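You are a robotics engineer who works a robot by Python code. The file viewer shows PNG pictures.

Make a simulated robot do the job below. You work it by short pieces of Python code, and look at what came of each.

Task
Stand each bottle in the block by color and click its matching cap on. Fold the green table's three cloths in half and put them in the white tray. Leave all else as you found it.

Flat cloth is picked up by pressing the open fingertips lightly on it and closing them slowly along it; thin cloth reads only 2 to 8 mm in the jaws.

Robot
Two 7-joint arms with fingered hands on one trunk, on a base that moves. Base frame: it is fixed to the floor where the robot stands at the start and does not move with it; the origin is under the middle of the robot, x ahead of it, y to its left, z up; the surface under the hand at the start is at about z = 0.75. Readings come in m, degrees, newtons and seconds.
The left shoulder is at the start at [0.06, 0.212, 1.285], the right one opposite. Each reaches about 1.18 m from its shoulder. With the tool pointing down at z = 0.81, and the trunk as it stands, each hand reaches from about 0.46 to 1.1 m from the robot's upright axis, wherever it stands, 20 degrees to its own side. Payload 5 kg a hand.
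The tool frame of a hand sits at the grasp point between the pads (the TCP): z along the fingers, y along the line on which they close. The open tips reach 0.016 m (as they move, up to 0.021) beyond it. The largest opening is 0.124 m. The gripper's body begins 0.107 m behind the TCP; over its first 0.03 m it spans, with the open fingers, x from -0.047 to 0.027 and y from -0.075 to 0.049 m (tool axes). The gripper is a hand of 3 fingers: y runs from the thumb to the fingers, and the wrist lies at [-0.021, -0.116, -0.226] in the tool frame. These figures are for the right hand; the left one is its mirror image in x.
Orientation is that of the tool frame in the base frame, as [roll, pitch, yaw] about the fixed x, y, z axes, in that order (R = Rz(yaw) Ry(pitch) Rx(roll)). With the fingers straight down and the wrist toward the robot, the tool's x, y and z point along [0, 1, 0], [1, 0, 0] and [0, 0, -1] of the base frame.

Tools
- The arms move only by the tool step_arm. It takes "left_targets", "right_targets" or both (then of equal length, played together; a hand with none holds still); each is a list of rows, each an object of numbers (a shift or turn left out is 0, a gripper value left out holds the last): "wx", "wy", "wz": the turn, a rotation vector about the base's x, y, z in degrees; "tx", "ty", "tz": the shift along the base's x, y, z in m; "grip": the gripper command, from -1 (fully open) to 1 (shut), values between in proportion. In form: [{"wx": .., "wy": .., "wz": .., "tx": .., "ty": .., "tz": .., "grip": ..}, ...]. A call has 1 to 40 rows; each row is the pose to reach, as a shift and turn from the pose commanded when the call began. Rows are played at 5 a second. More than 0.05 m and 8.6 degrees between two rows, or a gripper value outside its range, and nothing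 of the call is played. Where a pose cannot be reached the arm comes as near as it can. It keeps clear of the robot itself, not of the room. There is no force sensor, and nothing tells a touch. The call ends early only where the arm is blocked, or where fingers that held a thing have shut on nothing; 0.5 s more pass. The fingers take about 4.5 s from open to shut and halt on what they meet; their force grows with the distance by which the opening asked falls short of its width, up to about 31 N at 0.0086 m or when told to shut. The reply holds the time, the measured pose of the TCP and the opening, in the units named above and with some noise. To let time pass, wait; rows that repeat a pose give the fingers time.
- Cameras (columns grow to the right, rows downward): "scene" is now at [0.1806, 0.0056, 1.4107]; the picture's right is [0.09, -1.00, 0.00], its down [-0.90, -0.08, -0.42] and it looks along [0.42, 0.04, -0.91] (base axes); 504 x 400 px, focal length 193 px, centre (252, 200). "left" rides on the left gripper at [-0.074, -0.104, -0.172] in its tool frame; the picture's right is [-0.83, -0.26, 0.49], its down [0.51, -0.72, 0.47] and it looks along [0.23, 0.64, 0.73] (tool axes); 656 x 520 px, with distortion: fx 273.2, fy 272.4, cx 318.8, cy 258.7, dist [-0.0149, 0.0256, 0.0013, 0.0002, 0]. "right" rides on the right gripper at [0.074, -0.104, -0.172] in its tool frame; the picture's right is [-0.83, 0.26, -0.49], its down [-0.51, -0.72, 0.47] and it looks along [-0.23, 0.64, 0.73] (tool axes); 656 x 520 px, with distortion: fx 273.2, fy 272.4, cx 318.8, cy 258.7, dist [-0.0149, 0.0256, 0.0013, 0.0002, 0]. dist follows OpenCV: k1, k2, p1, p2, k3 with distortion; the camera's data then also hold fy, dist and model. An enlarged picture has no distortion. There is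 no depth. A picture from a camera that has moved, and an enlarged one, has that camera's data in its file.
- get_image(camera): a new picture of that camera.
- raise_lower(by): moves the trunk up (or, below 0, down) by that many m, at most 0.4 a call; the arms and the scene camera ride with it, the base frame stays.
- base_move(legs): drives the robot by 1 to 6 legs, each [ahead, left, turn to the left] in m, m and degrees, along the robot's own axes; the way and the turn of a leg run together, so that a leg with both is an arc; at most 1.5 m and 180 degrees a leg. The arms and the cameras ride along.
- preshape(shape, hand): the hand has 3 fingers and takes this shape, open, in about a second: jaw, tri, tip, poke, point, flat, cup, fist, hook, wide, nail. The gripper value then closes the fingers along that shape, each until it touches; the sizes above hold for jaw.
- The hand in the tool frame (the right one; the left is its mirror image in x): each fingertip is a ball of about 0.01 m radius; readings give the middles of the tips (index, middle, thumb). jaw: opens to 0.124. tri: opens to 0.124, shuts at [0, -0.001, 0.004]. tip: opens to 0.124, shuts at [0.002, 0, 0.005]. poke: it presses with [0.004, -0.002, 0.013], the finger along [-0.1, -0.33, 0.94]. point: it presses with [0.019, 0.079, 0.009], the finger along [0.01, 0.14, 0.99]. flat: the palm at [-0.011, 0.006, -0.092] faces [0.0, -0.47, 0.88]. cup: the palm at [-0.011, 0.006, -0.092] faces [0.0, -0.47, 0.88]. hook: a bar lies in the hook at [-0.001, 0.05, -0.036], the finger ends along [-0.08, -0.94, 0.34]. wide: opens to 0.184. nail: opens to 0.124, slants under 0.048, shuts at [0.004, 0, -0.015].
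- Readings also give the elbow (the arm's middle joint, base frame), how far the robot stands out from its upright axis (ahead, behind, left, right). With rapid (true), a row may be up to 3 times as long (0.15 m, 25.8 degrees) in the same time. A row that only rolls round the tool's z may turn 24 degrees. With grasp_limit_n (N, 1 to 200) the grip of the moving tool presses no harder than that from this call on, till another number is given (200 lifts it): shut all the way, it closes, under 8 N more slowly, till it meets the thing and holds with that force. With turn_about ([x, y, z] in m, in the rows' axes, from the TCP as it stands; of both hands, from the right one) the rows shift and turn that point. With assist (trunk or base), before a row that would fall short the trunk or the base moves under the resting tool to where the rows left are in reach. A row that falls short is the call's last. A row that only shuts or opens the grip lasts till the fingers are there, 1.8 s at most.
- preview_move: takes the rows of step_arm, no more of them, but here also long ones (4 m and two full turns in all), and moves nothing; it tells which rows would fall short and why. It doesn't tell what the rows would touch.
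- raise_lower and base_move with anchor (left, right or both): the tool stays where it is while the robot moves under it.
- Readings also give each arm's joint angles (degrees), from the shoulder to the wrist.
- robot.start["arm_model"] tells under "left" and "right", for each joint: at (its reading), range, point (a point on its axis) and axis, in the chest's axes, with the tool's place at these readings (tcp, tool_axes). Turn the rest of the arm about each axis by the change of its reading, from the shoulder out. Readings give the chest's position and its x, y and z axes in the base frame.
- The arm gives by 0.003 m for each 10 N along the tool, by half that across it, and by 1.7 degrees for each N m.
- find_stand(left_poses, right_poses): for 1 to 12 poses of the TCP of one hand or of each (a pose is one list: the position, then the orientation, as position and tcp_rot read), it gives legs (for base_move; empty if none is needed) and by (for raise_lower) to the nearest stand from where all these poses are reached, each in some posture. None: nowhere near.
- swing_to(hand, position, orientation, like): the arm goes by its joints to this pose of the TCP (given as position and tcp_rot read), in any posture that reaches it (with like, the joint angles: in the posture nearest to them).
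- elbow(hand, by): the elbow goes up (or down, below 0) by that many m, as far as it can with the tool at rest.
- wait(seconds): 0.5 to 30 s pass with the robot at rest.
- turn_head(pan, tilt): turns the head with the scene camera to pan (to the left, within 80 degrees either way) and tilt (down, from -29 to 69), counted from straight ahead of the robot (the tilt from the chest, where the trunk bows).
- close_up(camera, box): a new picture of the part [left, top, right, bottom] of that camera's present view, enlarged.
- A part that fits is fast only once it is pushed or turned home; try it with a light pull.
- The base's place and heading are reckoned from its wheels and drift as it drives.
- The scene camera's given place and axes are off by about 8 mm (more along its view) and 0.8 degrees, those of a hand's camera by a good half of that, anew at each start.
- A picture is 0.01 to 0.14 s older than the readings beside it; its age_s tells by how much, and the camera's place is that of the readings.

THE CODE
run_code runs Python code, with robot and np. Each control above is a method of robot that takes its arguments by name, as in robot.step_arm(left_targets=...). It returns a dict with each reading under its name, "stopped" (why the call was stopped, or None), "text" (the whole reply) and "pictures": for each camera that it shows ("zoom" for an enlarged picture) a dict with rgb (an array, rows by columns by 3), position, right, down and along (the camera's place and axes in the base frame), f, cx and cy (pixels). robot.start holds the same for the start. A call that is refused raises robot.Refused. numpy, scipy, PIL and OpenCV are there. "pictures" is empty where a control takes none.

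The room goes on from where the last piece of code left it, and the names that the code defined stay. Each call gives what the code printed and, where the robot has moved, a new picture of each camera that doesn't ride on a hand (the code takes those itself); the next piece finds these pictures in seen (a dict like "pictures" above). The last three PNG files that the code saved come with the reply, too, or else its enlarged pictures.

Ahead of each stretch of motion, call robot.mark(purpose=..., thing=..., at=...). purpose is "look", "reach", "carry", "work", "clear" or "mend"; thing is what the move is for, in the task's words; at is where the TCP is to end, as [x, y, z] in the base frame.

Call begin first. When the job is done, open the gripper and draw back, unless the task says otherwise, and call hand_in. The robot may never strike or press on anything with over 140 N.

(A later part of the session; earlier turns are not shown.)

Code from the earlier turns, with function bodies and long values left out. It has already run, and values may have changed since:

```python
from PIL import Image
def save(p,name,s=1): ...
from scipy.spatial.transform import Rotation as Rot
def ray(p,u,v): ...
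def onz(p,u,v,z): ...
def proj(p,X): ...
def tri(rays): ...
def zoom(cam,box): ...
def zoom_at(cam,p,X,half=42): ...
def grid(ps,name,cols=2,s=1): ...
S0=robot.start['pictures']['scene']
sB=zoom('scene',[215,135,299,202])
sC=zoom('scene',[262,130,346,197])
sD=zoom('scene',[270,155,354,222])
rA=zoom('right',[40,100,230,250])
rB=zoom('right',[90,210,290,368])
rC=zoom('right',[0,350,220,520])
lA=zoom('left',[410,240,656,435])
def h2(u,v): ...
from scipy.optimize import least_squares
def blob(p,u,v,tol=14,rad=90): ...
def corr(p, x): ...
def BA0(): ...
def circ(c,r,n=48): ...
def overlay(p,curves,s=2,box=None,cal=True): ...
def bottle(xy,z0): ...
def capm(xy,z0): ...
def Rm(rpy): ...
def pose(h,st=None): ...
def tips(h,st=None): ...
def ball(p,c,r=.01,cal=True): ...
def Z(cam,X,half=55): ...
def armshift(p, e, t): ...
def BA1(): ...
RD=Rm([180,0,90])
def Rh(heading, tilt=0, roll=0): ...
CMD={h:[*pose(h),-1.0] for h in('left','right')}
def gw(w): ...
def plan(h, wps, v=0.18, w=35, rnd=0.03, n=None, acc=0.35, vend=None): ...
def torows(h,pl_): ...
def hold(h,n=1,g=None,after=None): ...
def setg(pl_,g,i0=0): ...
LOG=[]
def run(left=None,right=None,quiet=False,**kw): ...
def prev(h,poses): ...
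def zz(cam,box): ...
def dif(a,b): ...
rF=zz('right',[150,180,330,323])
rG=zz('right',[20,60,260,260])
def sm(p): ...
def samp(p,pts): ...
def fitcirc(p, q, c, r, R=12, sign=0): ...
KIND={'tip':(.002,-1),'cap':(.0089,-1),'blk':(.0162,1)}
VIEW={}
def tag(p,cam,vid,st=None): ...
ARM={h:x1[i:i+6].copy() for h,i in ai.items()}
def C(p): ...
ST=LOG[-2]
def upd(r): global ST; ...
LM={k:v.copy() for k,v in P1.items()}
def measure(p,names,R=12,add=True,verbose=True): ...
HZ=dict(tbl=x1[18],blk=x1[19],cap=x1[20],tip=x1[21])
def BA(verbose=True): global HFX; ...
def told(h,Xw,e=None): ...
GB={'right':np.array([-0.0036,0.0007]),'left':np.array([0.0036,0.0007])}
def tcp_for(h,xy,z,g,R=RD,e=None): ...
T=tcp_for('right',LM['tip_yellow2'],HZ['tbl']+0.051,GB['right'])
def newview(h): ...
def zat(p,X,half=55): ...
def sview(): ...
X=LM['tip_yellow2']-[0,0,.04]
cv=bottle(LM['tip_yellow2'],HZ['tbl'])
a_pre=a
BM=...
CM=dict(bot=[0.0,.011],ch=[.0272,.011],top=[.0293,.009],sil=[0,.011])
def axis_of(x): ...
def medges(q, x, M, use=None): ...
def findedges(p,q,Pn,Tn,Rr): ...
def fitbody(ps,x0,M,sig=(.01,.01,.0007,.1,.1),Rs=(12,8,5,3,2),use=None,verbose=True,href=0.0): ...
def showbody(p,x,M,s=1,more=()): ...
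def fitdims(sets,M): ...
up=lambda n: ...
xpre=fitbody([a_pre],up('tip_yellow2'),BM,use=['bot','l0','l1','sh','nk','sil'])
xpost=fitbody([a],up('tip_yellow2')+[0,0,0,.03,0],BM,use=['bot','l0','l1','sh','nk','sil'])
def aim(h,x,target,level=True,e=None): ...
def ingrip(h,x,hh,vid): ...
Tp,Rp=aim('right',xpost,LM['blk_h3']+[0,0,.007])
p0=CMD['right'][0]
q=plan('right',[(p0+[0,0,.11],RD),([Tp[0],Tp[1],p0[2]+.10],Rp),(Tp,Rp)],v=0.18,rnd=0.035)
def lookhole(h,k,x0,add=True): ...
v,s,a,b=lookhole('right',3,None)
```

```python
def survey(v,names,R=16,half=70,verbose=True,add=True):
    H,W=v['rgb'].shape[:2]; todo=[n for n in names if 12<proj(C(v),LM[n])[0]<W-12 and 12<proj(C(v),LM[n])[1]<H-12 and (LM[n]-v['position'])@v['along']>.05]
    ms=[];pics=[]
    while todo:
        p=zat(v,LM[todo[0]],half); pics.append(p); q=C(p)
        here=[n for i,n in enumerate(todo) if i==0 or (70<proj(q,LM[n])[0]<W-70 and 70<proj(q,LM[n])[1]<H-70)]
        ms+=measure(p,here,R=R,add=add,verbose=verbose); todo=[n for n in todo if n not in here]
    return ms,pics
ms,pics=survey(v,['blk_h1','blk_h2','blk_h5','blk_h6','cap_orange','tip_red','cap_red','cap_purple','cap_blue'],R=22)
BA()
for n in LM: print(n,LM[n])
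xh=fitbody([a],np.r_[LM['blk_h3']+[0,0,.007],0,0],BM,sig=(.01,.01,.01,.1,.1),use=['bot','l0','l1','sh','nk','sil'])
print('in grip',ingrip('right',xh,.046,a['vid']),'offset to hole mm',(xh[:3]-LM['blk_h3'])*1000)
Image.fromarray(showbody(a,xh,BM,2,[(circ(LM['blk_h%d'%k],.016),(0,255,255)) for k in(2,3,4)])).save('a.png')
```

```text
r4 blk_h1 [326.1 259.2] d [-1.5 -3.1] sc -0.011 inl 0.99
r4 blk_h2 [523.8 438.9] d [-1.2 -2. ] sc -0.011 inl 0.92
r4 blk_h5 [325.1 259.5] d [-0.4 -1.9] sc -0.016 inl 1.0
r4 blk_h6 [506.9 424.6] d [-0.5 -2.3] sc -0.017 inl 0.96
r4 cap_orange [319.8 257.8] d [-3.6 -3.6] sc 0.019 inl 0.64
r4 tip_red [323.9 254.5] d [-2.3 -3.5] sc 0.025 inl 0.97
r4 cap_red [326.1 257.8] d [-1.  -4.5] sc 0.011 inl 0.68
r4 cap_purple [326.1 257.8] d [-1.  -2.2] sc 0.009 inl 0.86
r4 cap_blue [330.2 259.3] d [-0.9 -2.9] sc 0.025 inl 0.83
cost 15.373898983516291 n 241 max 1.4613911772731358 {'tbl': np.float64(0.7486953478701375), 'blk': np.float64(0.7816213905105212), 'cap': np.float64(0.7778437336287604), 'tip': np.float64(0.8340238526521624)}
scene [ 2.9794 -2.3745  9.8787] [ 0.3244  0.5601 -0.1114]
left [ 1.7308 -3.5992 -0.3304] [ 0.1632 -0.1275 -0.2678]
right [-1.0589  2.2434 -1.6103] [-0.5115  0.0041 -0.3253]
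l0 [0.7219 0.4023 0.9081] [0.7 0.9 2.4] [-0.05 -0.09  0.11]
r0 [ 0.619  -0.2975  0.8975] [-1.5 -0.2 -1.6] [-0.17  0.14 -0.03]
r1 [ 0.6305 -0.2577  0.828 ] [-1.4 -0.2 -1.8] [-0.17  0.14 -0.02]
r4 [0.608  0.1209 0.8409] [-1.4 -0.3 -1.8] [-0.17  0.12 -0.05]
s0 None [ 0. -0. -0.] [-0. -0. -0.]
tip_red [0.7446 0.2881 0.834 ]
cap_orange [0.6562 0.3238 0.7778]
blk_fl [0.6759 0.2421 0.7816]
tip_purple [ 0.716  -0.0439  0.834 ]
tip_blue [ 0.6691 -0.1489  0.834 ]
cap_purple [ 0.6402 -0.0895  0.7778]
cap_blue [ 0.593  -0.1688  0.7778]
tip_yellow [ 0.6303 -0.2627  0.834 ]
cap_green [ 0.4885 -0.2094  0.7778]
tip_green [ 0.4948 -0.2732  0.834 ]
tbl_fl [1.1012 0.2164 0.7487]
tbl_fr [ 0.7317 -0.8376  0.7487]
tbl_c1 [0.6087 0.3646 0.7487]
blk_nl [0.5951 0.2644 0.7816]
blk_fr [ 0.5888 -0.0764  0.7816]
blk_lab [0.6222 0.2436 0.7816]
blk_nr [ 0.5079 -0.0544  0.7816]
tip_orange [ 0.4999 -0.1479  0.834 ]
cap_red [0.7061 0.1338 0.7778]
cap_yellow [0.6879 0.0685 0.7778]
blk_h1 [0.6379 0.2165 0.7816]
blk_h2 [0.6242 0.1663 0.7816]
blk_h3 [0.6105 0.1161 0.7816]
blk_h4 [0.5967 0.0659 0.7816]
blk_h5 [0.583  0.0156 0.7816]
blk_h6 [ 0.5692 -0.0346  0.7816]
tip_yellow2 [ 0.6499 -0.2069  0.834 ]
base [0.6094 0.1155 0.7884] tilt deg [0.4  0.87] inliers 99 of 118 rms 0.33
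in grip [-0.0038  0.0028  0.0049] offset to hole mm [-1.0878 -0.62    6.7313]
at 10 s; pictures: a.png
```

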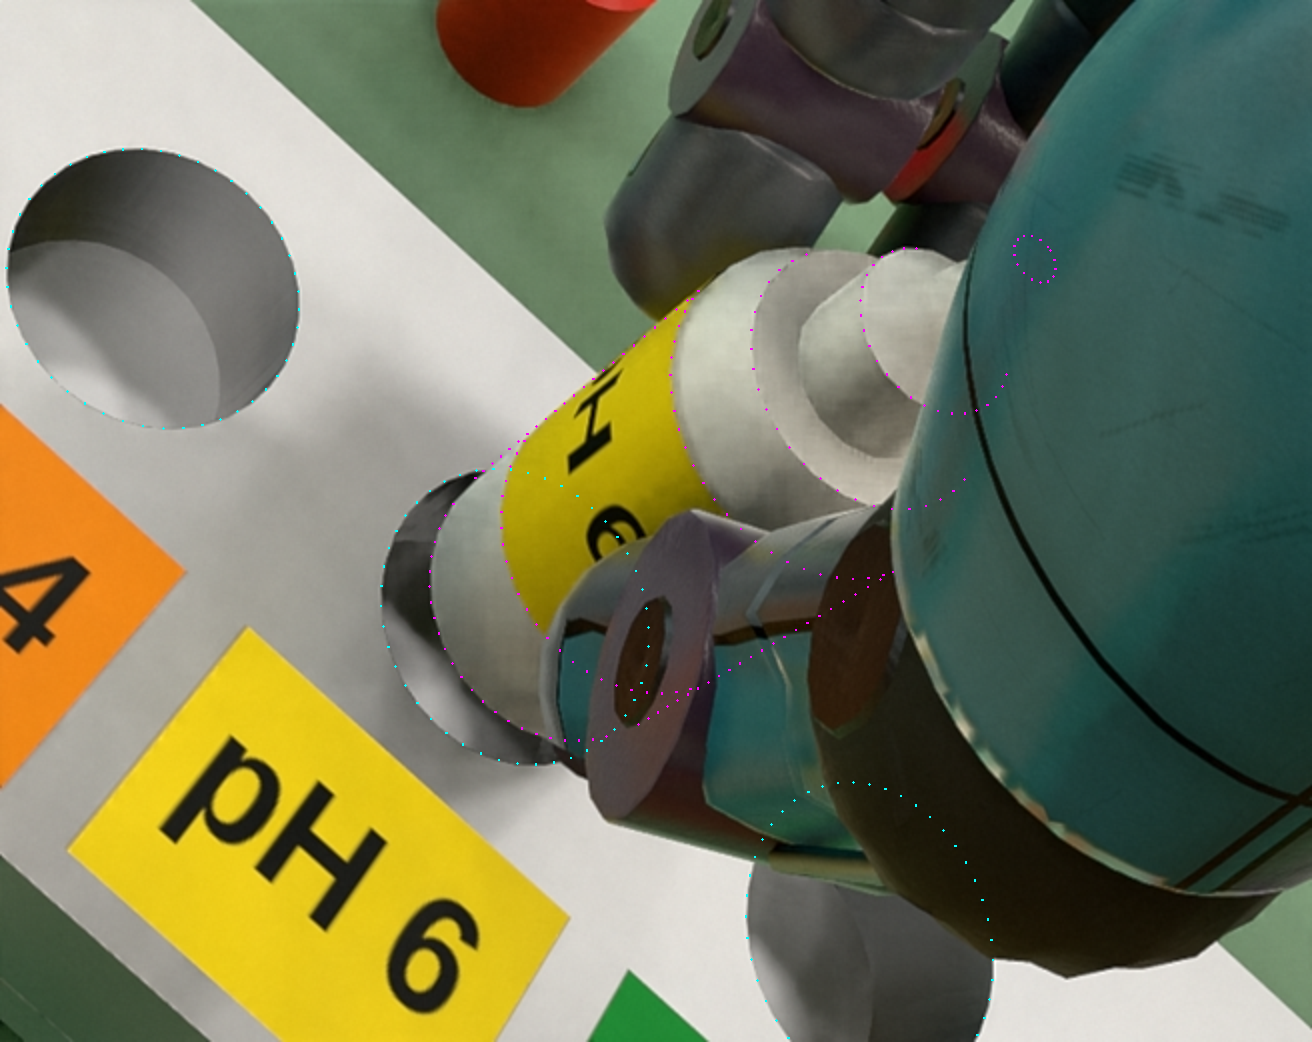

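```python
KIND['blk']=(.01598,1); KIND['cap']=(.009,-1); KIND['tip']=(.00204,-1)
BU=['bot','l0','l1','sh','nk','sil']
def insert(h,xh,k,depth=.0247):
    Hk=LM['blk_h%d'%k]; T1,R1=aim(h,xh,Hk+[0,0,.003]); T2=T1-[0,0,.003+depth]
    q=plan(h,[(T1,R1),(T2,R1)],v=0.035,rnd=0.002)
    return run(**{h:q})
def checkin(h,k,name='a.png'):
    v=newview(h); X=LM['blk_h%d'%k]; a=zat(v,X+[0,0,.015],75)
    pnp(v,a)
    x=fitbody([a],np.r_[X-[0,0,.025],0,0],BM,sig=(.003,.003,.003,.05,.05),use=['l1','sh','nk','tip'],Rs=(8,5,3,2))
    print('offset to hole mm',(x[:3]-X)*1000)
    Image.fromarray(showbody(a,x,BM,2,[(circ(LM['blk_h%d'%j],.016),(0,255,255)) for j in range(1,7)])).save(name)
    return x
FREE={'blk_h%d'%k for k in range(1,7)}|{n for n in LM if n[:3] in('cap','tip')}; FREE-={'tip_yellow','tip_yellow2','blk_h3'}
def pnp(v,*_,names=None,verbose=False,R=14):
    ms,pics=survey(v,sorted(names or FREE,key=lambda n:n[:3]!='blk'),R=R,verbose=verbose,add=False)
    V=VIEW[v['vid']]
    def res(e):
        V['e']=e
        return np.concatenate([(proj(C(p),LM[n])-[u,w])/(s+.3) for n,p,u,w,s in ms]+[e[:3]/.001,e[3:]/np.radians(.15)])
    s=least_squares(res,V['e'].copy(),loss='cauchy',f_scale=1.5,x_scale=.001); V['e']=s.x
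    r=np.linalg.norm(s.fun[:-6].reshape(-1,2),axis=1)
    print('pnp',v['vid'],np.round(s.x[:3]*1000,1),np.round(np.degrees(s.x[3:]),2),{m[0]:round(float(a),1) for m,a in zip(ms,r)})
    return ms
insert('right',xh,3)
xi=checkin('right',3)
```

```text
right t 11.5 rows 5 at [0.6091 0.1199 0.8106] err mm [ 0.3 -0.3  1.1] deg [-0.2 -0.   0.1] w 0.0201
cap_yellow none
tip_blue none
pnp r5 [-0.1 -0.1 -0.7] [-0.04  0.03 -0.02] {'blk_h5': 0.2, 'blk_h6': 0.0, 'blk_h1': 0.1, 'blk_h2': 0.1, 'cap_red': 0.8, 'tip_red': 0.2, 'cap_orange': 0.2, 'cap_blue': 0.2, 'cap_purple': 0.4}
base [0.6124 0.1161 0.7566] tilt deg [ 0.05 -0.3 ] inliers 19 of 30 rms 0.44
offset to hole mm [  1.9375  -0.0252 -25.0185]
at 11 s; pictures: scene, a.png
```

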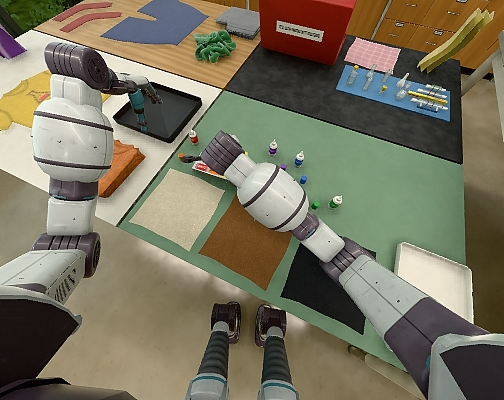

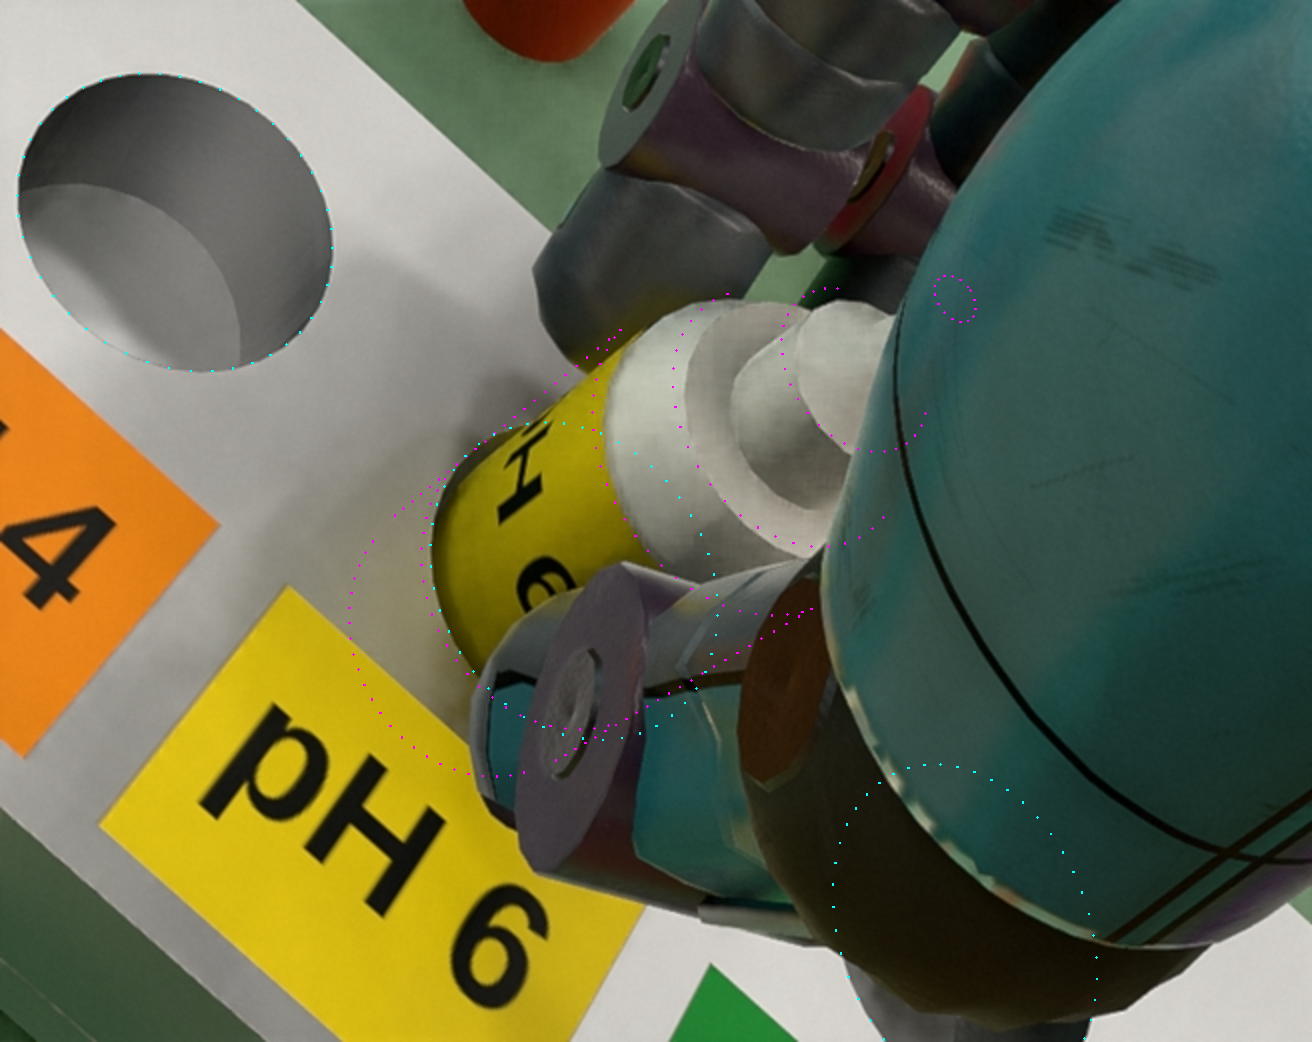

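```python
def coarse(p,x,M,use,rng=.004,st=.0004):
    q=C(p); Pn,Tn,_=medges(q,x,M,use); uv=proj(q,Pn); t=proj(q,Pn+Tn*1e-4)-uv; n=np.stack([t[:,1],-t[:,0]],1); n/=np.linalg.norm(n,axis=1)[:,None]
    d=np.arange(-rng,rng+1e-9,st); D=np.stack(np.meshgrid(d,d),-1).reshape(-1,2)
    c=Pn.mean(0); J=np.stack([(proj(q,c+[1e-3,0,0])-proj(q,c))/1e-3,(proj(q,c+[0,1e-3,0])-proj(q,c))/1e-3])
    pts=uv[None]+(D@J)[:,None]
    g=np.linalg.norm(samp(p,pts+1.5*n)-samp(p,pts-1.5*n),axis=-1); sc=np.sqrt(np.minimum(g,60)).sum(1)
    x=x.copy(); x[:2]+=D[sc.argmax()]; return x
def checkin(h,k,name='a.png',v=None):
    v=v or newview(h); X=LM['blk_h%d'%k]; a=zat(v,X+[0,0,.015],75)
    pnp(v)
    U=['l1','sh','nk','sil']
    x=coarse(a,np.r_[X-[0,0,.025],0,0],BM,U)
    x=fitbody([a],x,BM,sig=(.001,.001,.003,.02,.02),use=U,Rs=(4,3,2))
    print('offset to hole mm',(x[:3]-X)*1000)
    Image.fromarray(showbody(a,x,BM,2,[(circ(LM['blk_h%d'%j],.016),(0,255,255)) for j in range(1,7)])).save(name)
    return x
xi=checkin('right',3)
```

```text
cap_yellow none
tip_blue none
pnp r6 [-0.1 -0.1 -0.7] [-0.04  0.03 -0.02] {'blk_h5': 0.2, 'blk_h6': 0.0, 'blk_h1': 0.2, 'blk_h2': 0.1, 'cap_red': 0.8, 'tip_red': 0.2, 'cap_orange': 0.3, 'cap_blue': 0.1, 'cap_purple': 0.4}
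base [0.6119 0.1149 0.7573] tilt deg [-0.42 -0.21] inliers 72 of 80 rms 0.42
offset to hole mm [  1.4062  -1.1838 -24.3404]
at 11 s; pictures: a.png
```

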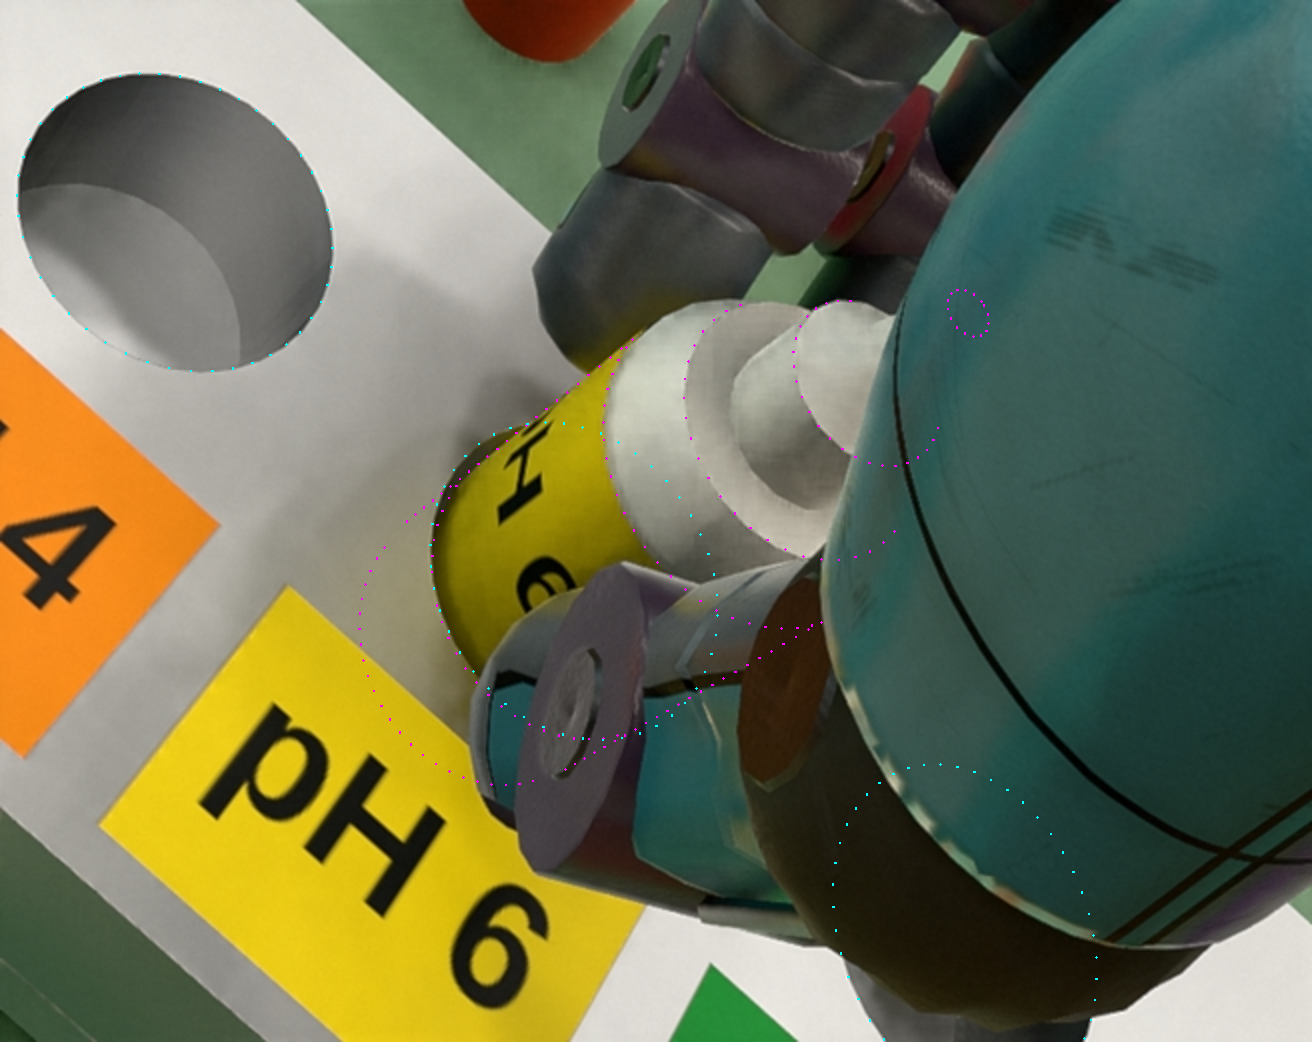

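```python
GB['right']=np.array([-0.0040,0.0030])
def aim(h,x,target,level=True):
    e=ARM[h][:3]; t,R=pose(h)
    a=axis_of(x); c=np.cross(a,[0,0,1.]); Rd=Rot.from_rotvec(c).as_matrix() if level else np.eye(3)
    return np.array(target)+Rd@(t+e-x[:3])-e, Rd@R
def RLEV(h): return Rot.from_rotvec(-ARM[h][3:]).as_matrix()@RD
def release_to(h,thing,nxt,Tn,ztrav=0.878,wopen=0.05,R=None,vv=0.2):
    p0,R0,_=CMD[h]; R=RLEV(h) if R is None else R
    robot.mark(purpose='clear',thing=thing,at=[p0[0],p0[1],ztrav])
    run(**{h:hold(h,1,gw(wopen))},quiet=True)
    robot.mark(purpose='reach',thing=nxt,at=list(map(float,Tn[-1])))
    q=plan(h,[([p0[0],p0[1],ztrav+.008],R0),([Tn[0][0],Tn[0][1],ztrav],R),(Tn[0],R)],v=vv,rnd=0.025)
    return run(**{h:q})
def gpose(h,n): return tcp_for(h,LM[n],HZ['tbl']+0.0508,GB[h])
def lookbottle(h,n,name='a.png'):
    v=newview(h); pnp(v,names=FREE-{n}); a=zat(v,LM[n]-[0,0,.04],70)
    x=coarse(a,up(n),BM,None,rng=.003); x=fitbody([a],x,BM,sig=(.003,.003,.0003,.005,.005),Rs=(4,3,2))
    print('vs map mm',(x[:2]-LM[n][:2])*1000)
    Image.fromarray(showbody(a,x,BM,1)).save(name); return x,v
T=gpose('right','tip_green')
release_to('right','yellow bottle','green bottle',[np.r_[T[:2],0.855],T])
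xg,v=lookbottle('right','tip_green')
s=sview(); save(zat(s,LM['blk_h3'],42),'b.png',2)
```

```text
right t 16.4 rows 16 at [ 0.5016 -0.2428  0.8799] err mm [ 8.4 26.1 24.9] deg [ 0.2 -0.8  0.2] w 0.0466
STOPPED stopped in row 15 (right hand): the arm was blocked; the commanded pose is now the measured one
t: 16.4
left_position: [0.7226, 0.4015, 0.9083]
left_tcp_rot: [-179.9, 0.0, 89.9]
left_grip_width: 0.1238
left_shape: jaw
left_fingertips: [[-0.0095, 0.0711, 0.0037], [0.016, 0.0715, 0.0049], [0.0008, -0.0718, 0.0022]]
left_joint angles: [42.0, 30.7, 2.2, 107.1, 29.9, -88.0, 6.7]
left_elbow: [0.228, 0.4571, 0.9081]
right_position: [0.5016, -0.2428, 0.8799]
right_tcp_rot: [179.1, -0.4, 90.2]
right_grip_width: 0.0466
right_shape: jaw
right_fingertips: [[0.0091, 0.0351, 0.0053], [-0.0163, 0.0351, 0.0048], [0.0002, -0.0357, 0.0044]]
right_joint angles: [21.9, 49.2, -16.5, 141.3, 23.1, -84.9, 45.3]
right_elbow: [0.088, -0.567, 0.964]
right joints allow a turn about the tool's z of: [40.0, -250.0]
trunk travel left (down, up): [-0.475, 0.088]
robot x, y, heading: [-0.0021, -0.0023, 0.0]
stands out: [0.82, 0.26, 0.54, 0.66]
chest position: [0.0417, 0.0004, 1.2922]
chest axes: [[0.9207, -0.0004, -0.3902], [0.0002, 1.0, -0.0006], [0.3902, 0.0004, 0.9207]]
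head pan, tilt: [4.9, 65.0]
stopped in row 15 (right hand): the arm was blocked; the commanded pose is now the measured one
pnp r7 [ 0.1 -0.5 -0.2] [-0.02  0.   -0.02] {'blk_h5': 0.1, 'blk_h4': 0.1, 'blk_h6': 0.1, 'cap_yellow': 1.3, 'tip_orange': 0.1, 'cap_blue': 0.3, 'cap_red': 0.5, 'tip_purple': 0.1, 'cap_purple': 0.2, 'tip_blue': 0.1, 'cap_green': 0.1}
base [ 0.4948 -0.2729  0.7487] tilt deg [-0.01  0.13] inliers 100 of 125 rms 0.35
vs map mm [-0.0251  0.2455]
at 16 s; pictures: scene, a.png, b.png
```

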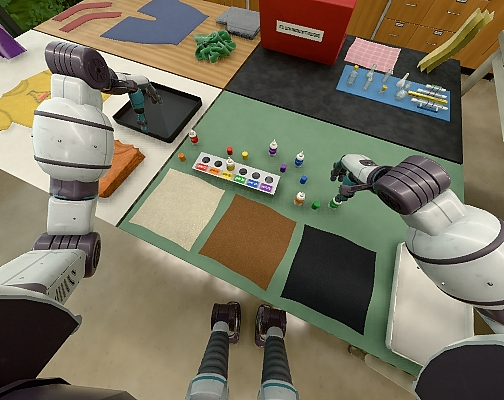

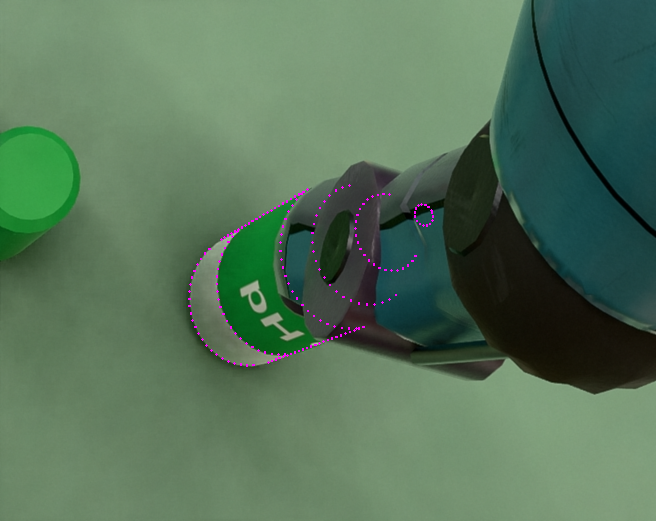

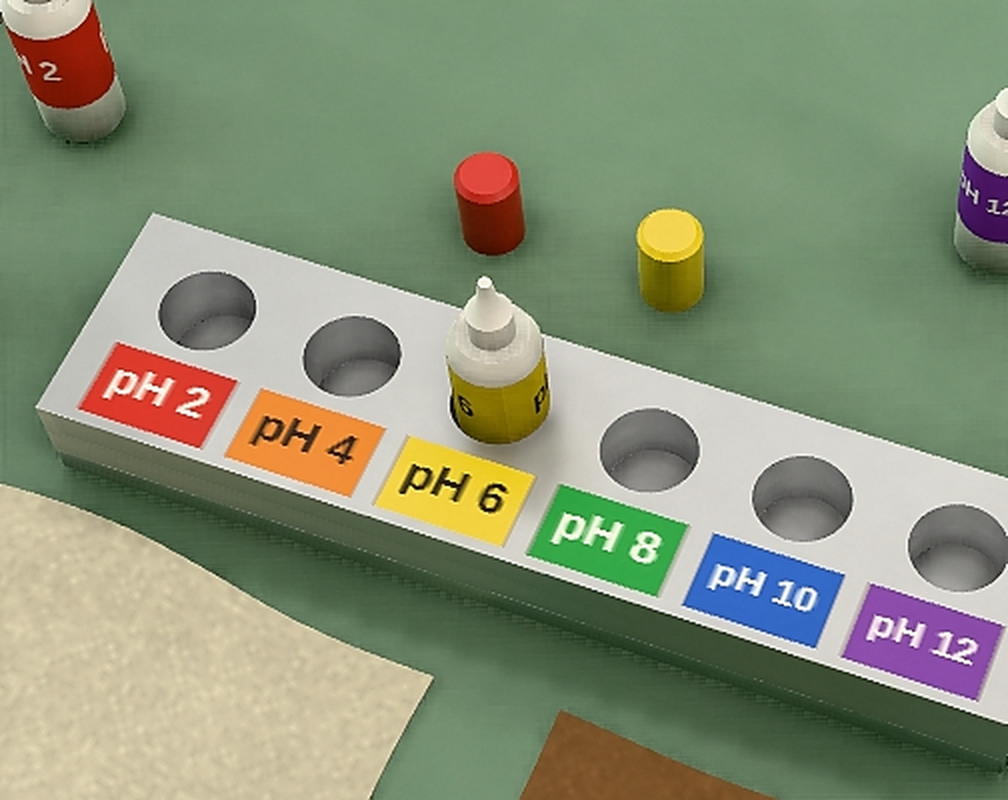

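```python
def resync(h):
    p,R=pose(h); CMD[h][0]=p; CMD[h][1]=R
resync('right')
Tg=gpose('right','tip_green'); To=gpose('right','tip_orange')
for pl_ in ([np.r_[Tg[:2],.855],Tg,np.r_[Tg[:2],.90]],[np.r_[To[:2],.88],To,np.r_[To[:2],.90]],[[.487,-.205,.87],[.487,-.205,.77]]):
    print(prev('right',[(p,RD) for p in pl_])['text'])
print(robot.find_stand(right_poses=[[*Tg[:2],.91,180,0,90],[*To[:2],.91,180,0,90],[.487,-.205,.9,180,0,90],[.62,.17,.81,180,0,90]])['text'])
for l in LOG: print(l['right_position'],l['right_joint angles'],l['right_elbow'])
```

```text
every row is in reach
right fingertips at the last pose, as now bent (base frame): [[0.528, -0.259, 0.895], [0.528, -0.284, 0.895], [0.457, -0.268, 0.896]]
every row is in reach
right fingertips at the last pose, as now bent (base frame): [[0.533, -0.134, 0.895], [0.533, -0.159, 0.895], [0.462, -0.143, 0.896]]
every row is in reach
right fingertips at the last pose, as now bent (base frame): [[0.522, -0.195, 0.765], [0.522, -0.22, 0.765], [0.451, -0.204, 0.766]]
legs: [[0.0, 0.075, 0.0]]
by: 0.0
[0.6305, -0.2577, 0.828] [28.4, 21.1, -4.7, 121.3, 15.4, -86.8, 14.7] [0.138, -0.3811, 0.8429]
[0.6503, -0.2029, 0.8019] [30.4, 17.1, -10.4, 117.5, 9.4, -84.8, 17.0] [0.1539, -0.346, 0.8339]
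[0.6503, -0.203, 0.8015] [30.3, 17.1, -10.4, 117.5, 9.4, -84.7, 17.0] [0.1539, -0.346, 0.8339]
[0.608, 0.1209, 0.8409] [49.0, 7.8, -52.0, 112.7, -5.8, -98.2, 51.3] [0.29, -0.2488, 0.865]
[0.6091, 0.1199, 0.8106] [47.0, 8.7, -52.4, 111.0, -7.1, -94.0, 52.3] [0.2748, -0.2561, 0.858]
[0.6091, 0.1198, 0.8095] [47.0, 8.8, -52.5, 110.9, -7.1, -93.8, 52.3] [0.2739, -0.2561, 0.858]
[0.5016, -0.2428, 0.8799] [21.9, 49.2, -16.5, 141.3, 23.1, -84.9, 45.3] [0.088, -0.567, 0.964]
at 16 s; pictures: scene
```

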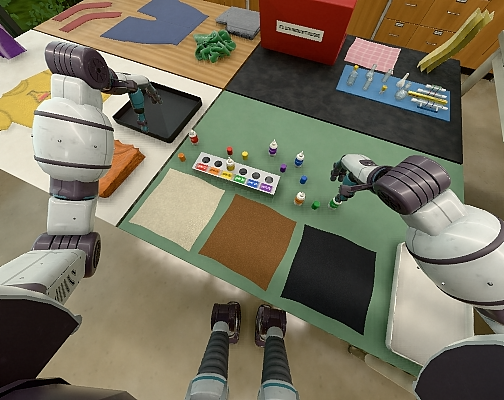

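```python
robot.mark(purpose='mend',thing='green bottle',at=[float(a) for a in pose('right')[0]])
r=robot.base_move(legs=[[-0.10,0,0]],anchor='both'); upd(r); print(r['text'])
resync('right'); resync('left')
```

```text
t: 18.9
left_position: [0.7233, 0.4018, 0.9081]
left_tcp_rot: [-179.9, -0.1, 89.9]
left_grip_width: 0.1238
left_shape: jaw
left_fingertips: [[-0.0095, 0.0711, 0.0037], [0.016, 0.0715, 0.0049], [0.0008, -0.0718, 0.0022]]
left_joint angles: [54.0, 28.1, -3.7, 90.9, 27.6, -83.2, 3.6]
left_elbow: [0.2102, 0.4338, 0.94]
right_position: [0.5031, -0.2424, 0.8799]
right_tcp_rot: [179.2, -0.4, 90.3]
right_grip_width: 0.0466
right_shape: jaw
right_fingertips: [[0.0091, 0.0351, 0.0053], [-0.0163, 0.0351, 0.0048], [0.0002, -0.0357, 0.0044]]
right_joint angles: [34.9, 43.5, -20.8, 129.0, 25.6, -85.2, 39.4]
right_elbow: [0.0689, -0.533, 0.9429]
trunk travel left (down, up): [-0.475, 0.089]
robot x, y, heading: [-0.098, -0.0042, -0.0]
stands out: [0.92, 0.26, 0.51, 0.63]
chest position: [-0.0564, -0.0006, 1.2922]
chest axes: [[0.9207, 0.001, -0.3903], [-0.0011, 1.0, 0.0], [0.3903, 0.0005, 0.9207]]
head pan, tilt: [4.9, 65.0]
at 19 s; pictures: scene
```

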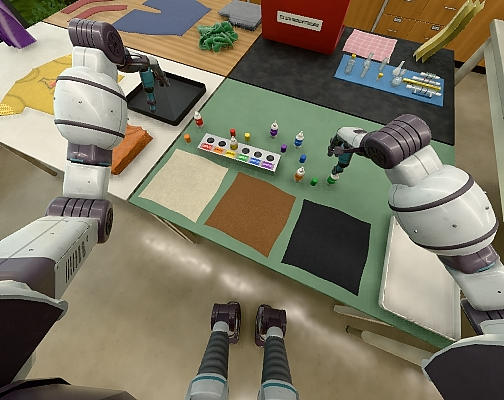

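```python
SV=['s1']
def sview():
    p=robot.get_image(camera='scene')['pictures']['scene']; return tag(p,'scene',SV[0])
def reregister(s,names,R=14):
    ms,_=survey(s,names,R=R,half=42,add=False,verbose=False)
    c=np.mean([LM[m[0]][:2] for m in ms],0)
    def tf(X,y):
        cs,sn=np.cos(y[2]),np.sin(y[2]); d=X[:2]-c; return np.r_[c+[cs*d[0]-sn*d[1],sn*d[0]+cs*d[1]]+y[:2],X[2]]
    r=least_squares(lambda y:np.concatenate([proj(C(p),tf(LM[n],y))-[u,w] for n,p,u,w,_ in ms]),np.zeros(3),loss='cauchy',f_scale=1,x_scale=.001)
    print('shift mm',r.x[:2]*1000,'deg',np.degrees(r.x[2]),{m[0]:round(float(a),1) for m,a in zip(ms,np.linalg.norm(r.fun.reshape(-1,2),axis=1))})
    for n in LM: LM[n]=tf(LM[n],r.x)
s=sview(); reregister(s,[n for n in sorted(FREE) if n[:3]!='cap'])
xg,v=lookbottle('right','tip_green')
vl=newview('left'); pnp(vl,verbose=True)
save(s,'s.png',3)
```

```text
shift mm [ 2.0732 -0.3014] deg 0.006274892887922683 {'blk_h1': 0.2, 'blk_h2': 0.1, 'blk_h4': 0.1, 'blk_h5': 0.2, 'blk_h6': 0.1, 'tip_blue': 0.1, 'tip_purple': 0.1, 'tip_green': 13.0, 'tip_orange': 0.1, 'tip_red': 0.2}
pnp r8 [ 0.3 -0.5 -0.4] [-0.06  0.01 -0.03] {'blk_h5': 0.1, 'blk_h4': 0.1, 'blk_h6': 0.2, 'cap_yellow': 1.1, 'cap_red': 0.5, 'tip_orange': 0.2, 'cap_blue': 0.2, 'tip_purple': 0.2, 'cap_purple': 0.3, 'tip_blue': 0.1, 'cap_green': 0.2}
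base [ 0.4969 -0.2732  0.7487] tilt deg [0.11 0.01] inliers 100 of 123 rms 0.36
vs map mm [-0.0612  0.2752]
l9 blk_h1 [571.4 256.5] d [3.  3.7] sc 0.005 inl 0.69
l9 tip_red [333.  264.5] d [3.5 3.1] sc -0.006 inl 1.0
l9 cap_orange [331.3 264.7] d [3.6 2.4] sc -0.003 inl 1.0
pnp l9 [0.5 0.3 0.8] [-0.02 -0.    0.02] {'blk_h1': 0.2, 'tip_red': 0.1, 'cap_orange': 0.4}
at 19 s; pictures: a.png, s.png
```

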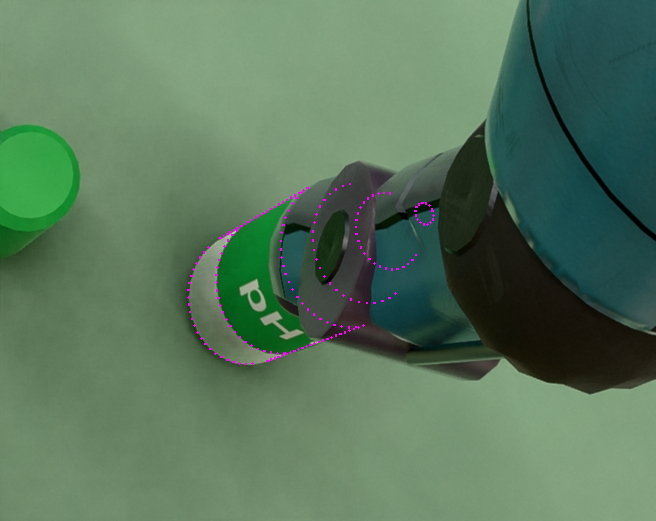

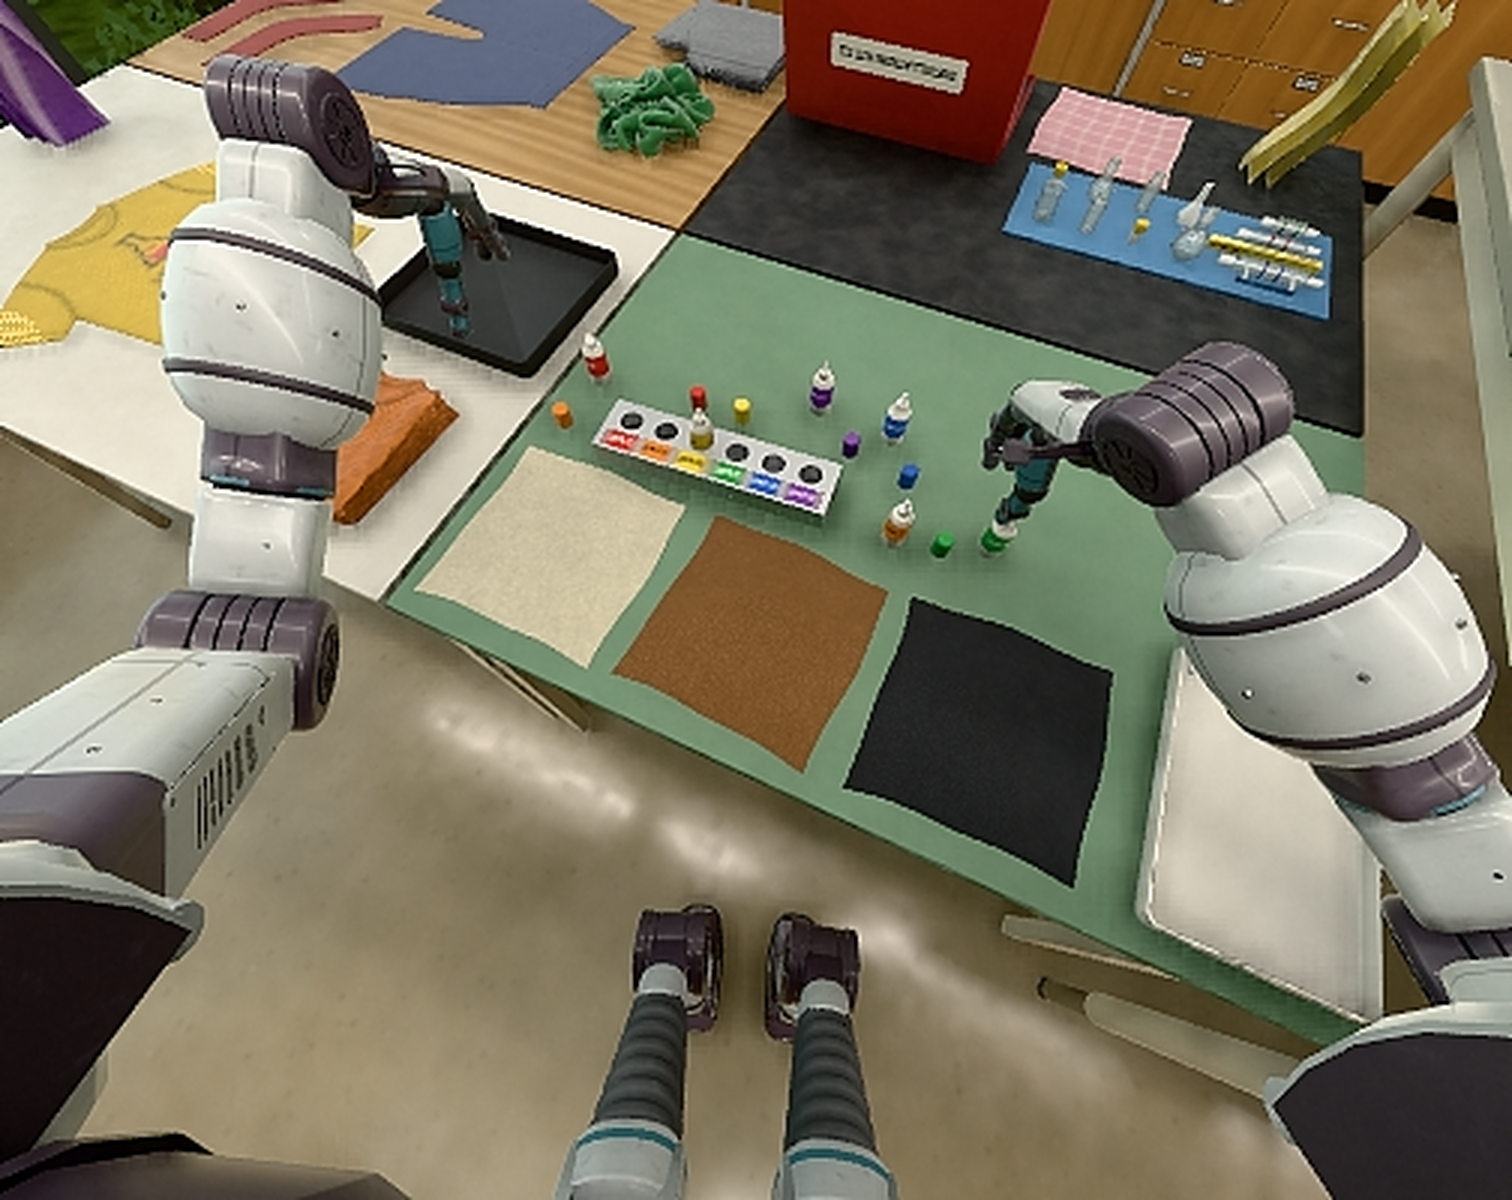

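```python
def grasp(h,x,v,thing,via=None,limit=10):
    e=ARM[h]+VIEW[v['vid']]['e']; R=RLEV(h)
    T=tcp_for(h,x,HZ['tbl']+0.0508,GB[h],e=e)
    robot.mark(purpose='reach',thing=thing,at=T.tolist())
    wps=([(np.r_[T[:2],via],R)] if via else [(np.r_[T[:2],CMD[h][0][2]-.012],R)])+[(T,R)]
    q=plan(h,wps,v=0.08,rnd=0.012); run(**{h:q})
    if ST['stopped']: return None
    run(**{h:hold(h,1,1.0)},grasp_limit_n=limit)
    v=newview(h); pnp(v); a=zat(v,x[:3]+[0,0,.04],70)
    x2=coarse(a,x,BM,BU,rng=.002); x2=fitbody([a],x2,BM,use=BU,Rs=(6,4,3,2))
    print('in grip',ingrip(h,x2,.046,v['vid']),ST[h+'_fingertips'])
    Image.fromarray(showbody(a,x2,BM,1)).save('a.png'); return x2
FREE.discard('tip_green')
xg2=grasp('right',xg,v,'green bottle',via=0.862)
```

```text
right t 19.9 rows 7 at [ 0.499  -0.2557  0.8703] err mm [ 4.1 12.8 68.8] deg [ 0.1 -0.2  0.3] w 0.0466
STOPPED stopped in row 3 (right hand): the arm was blocked; the commanded pose is now the measured one
t: 19.9
left_position: [0.7231, 0.4019, 0.908]
left_tcp_rot: [-179.9, -0.1, 90.0]
left_grip_width: 0.1238
left_shape: jaw
left_fingertips: [[-0.0095, 0.0711, 0.0037], [0.016, 0.0715, 0.0049], [0.0008, -0.0718, 0.0022]]
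left_joint angles: [53.9, 28.1, -3.7, 91.0, 27.6, -83.2, 3.7]
left_elbow: [0.2091, 0.434, 0.9399]
right_position: [0.499, -0.2557, 0.8703]
right_tcp_rot: [179.7, -0.3, 90.3]
right_grip_width: 0.0466
right_shape: jaw
right_fingertips: [[0.0091, 0.0351, 0.0053], [-0.0163, 0.0351, 0.0048], [0.0002, -0.0357, 0.0044]]
right_joint angles: [33.0, 44.9, -19.6, 128.5, 26.4, -83.4, 39.0]
right_elbow: [0.0559, -0.5409, 0.948]
right joints allow a turn about the tool's z of: [40.0, -230.0]
trunk travel left (down, up): [-0.475, 0.089]
robot x, y, heading: [-0.0979, -0.0043, -0.0]
stands out: [0.92, 0.26, 0.51, 0.64]
chest position: [-0.0565, -0.0004, 1.2922]
chest axes: [[0.9208, 0.0008, -0.3901], [-0.001, 1.0, -0.0002], [0.3901, 0.0006, 0.9208]]
head pan, tilt: [4.9, 65.0]
stopped in row 3 (right hand): the arm was blocked; the commanded pose is now the measured one
at 20 s; pictures: scene
```

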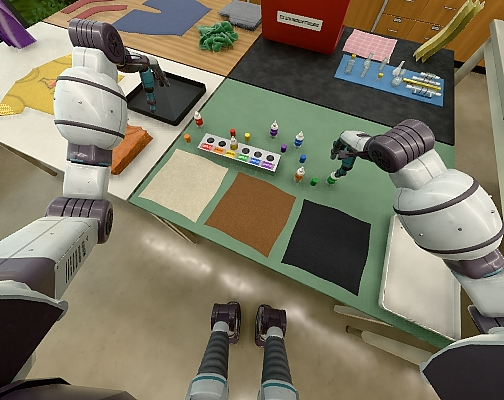

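```python
resync('right')
robot.mark(purpose='look',thing='right elbow',at=[float(a) for a in pose('right')[0]])
r=robot.turn_head(pan=-55,tilt=50); upd(r); print(r['head pan, tilt'])
s=robot.get_image(camera='scene')['pictures']['scene']; save(s,'s.png',3)
print(proj(s,ST['right_elbow']))
```

```text
[-55.1, 50.1]
[339.429  205.4279]
at 22 s; pictures: scene, s.png
```

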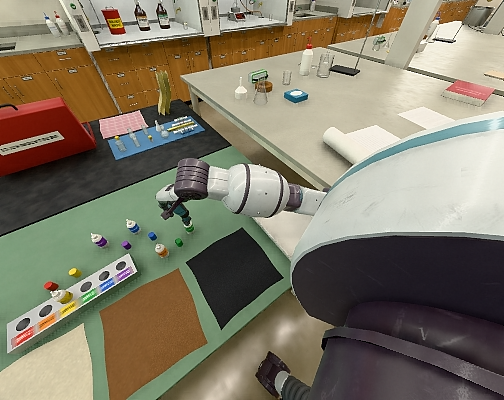

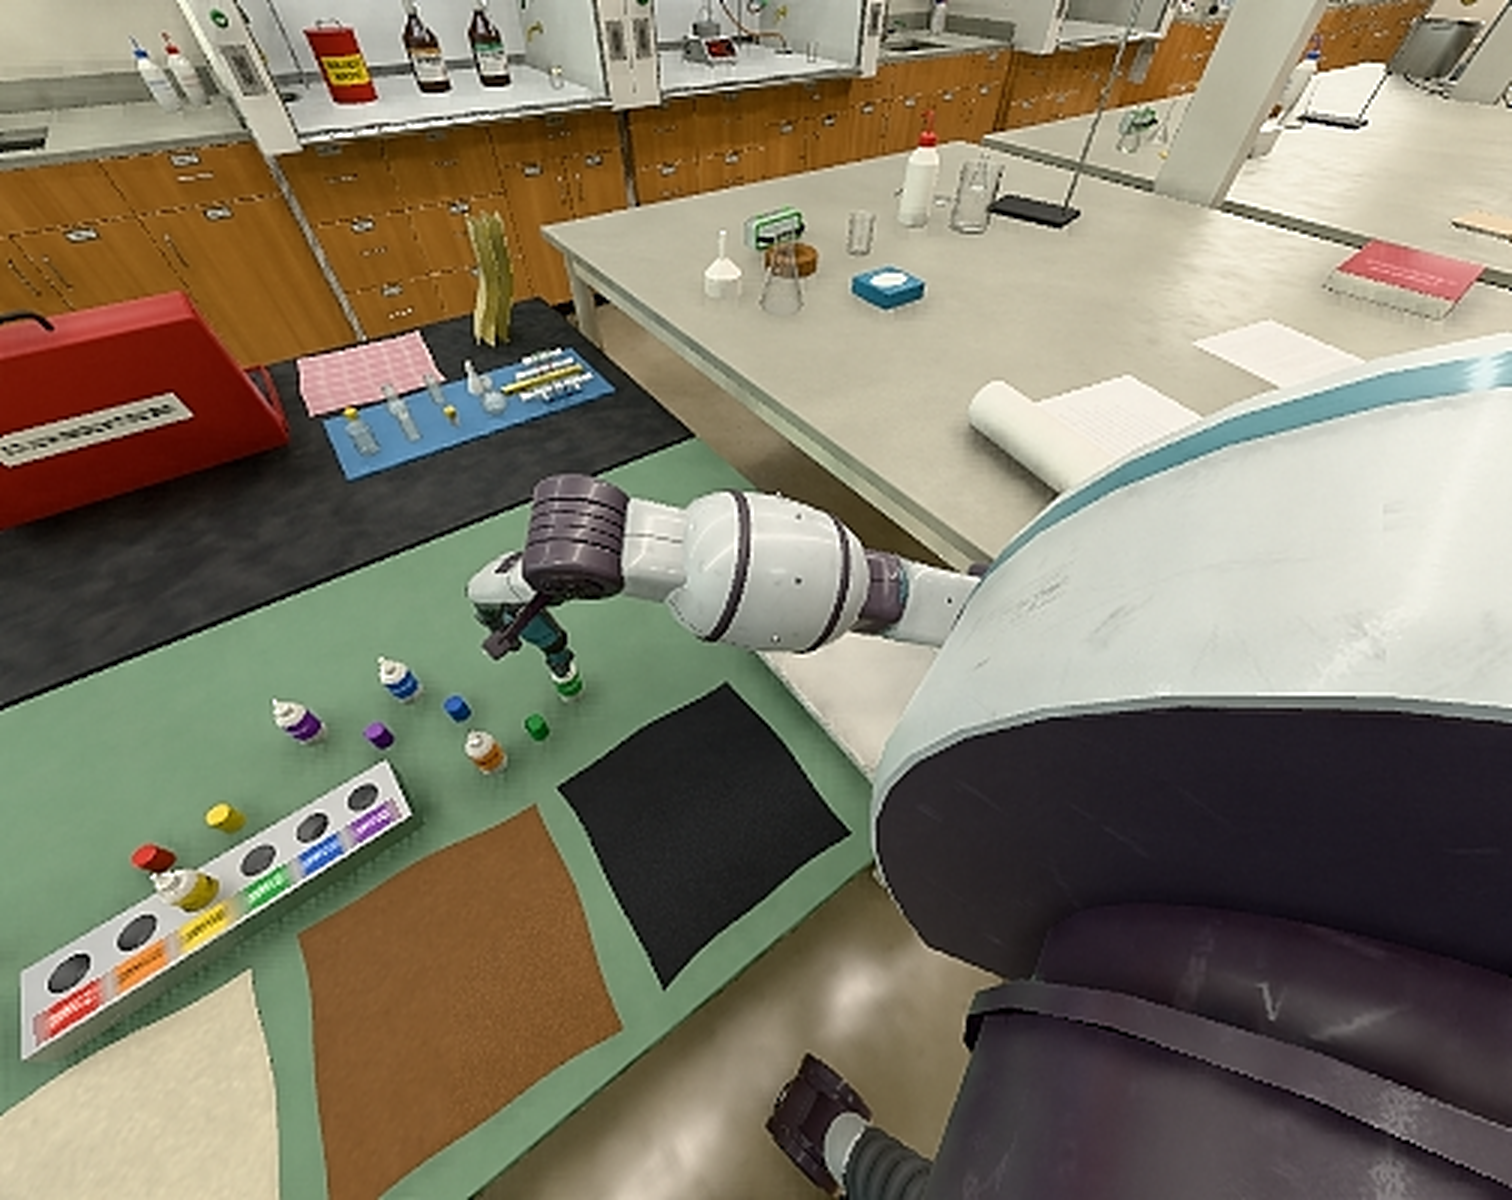

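```python
s['cam']='scene'
h3=lambda u,v:((u+.5)/3-.5,(v+.5)/3-.5)
for z in (0.85,0.9,0.92,0.95):
    A=onz(C(s),*h3(542,229),z); B=onz(C(s),*h3(995,555),z); d=(B-A)/np.linalg.norm(B-A)
    t=(0.056-A[0])/d[0]
    print(z,A,B,'heading',np.degrees(np.arctan2(-d[1],-d[0])),'edge y at x=.056:',(A+t*d)[1])
print(onz(C(s),*h3(697,440),HZ['tbl']),LM['tbl_fr'])
a=zoom('scene',[230,130,350,225]); b=zoom('scene',[160,55,260,135]); grid([a,b],'a.png',s=1)
v=robot.get_image(camera='right')['pictures']['right']; save(v,'r.png',1)
Image.fromarray(S0['rgb'][:220,400:]).resize((520,1100),Image.LANCZOS).save('b.png')
```

```text
0.85 [ 1.6245 -1.2644  0.85  ] [ 0.1159 -0.7415  0.85  ] heading -19.118014120990892 edge y at x=.056: -0.7206948199316222
0.9 [ 1.4889 -1.161   0.9   ] [ 0.1117 -0.6836  0.9   ] heading -19.118014120990885 edge y at x=.056: -0.6642874697023358
0.92 [ 1.4347 -1.1196  0.92  ] [ 0.11   -0.6604  0.92  ] heading -19.118014120990896 edge y at x=.056: -0.6417245296106212
0.95 [ 1.3533 -1.0576  0.95  ] [ 0.1075 -0.6257  0.95  ] heading -19.118014120990896 edge y at x=.056: -0.6078801194730494
[ 0.7271 -0.8288  0.7487] [ 0.7338 -0.8379  0.7487]
at 22 s; pictures: a.png, r.png, b.png
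```

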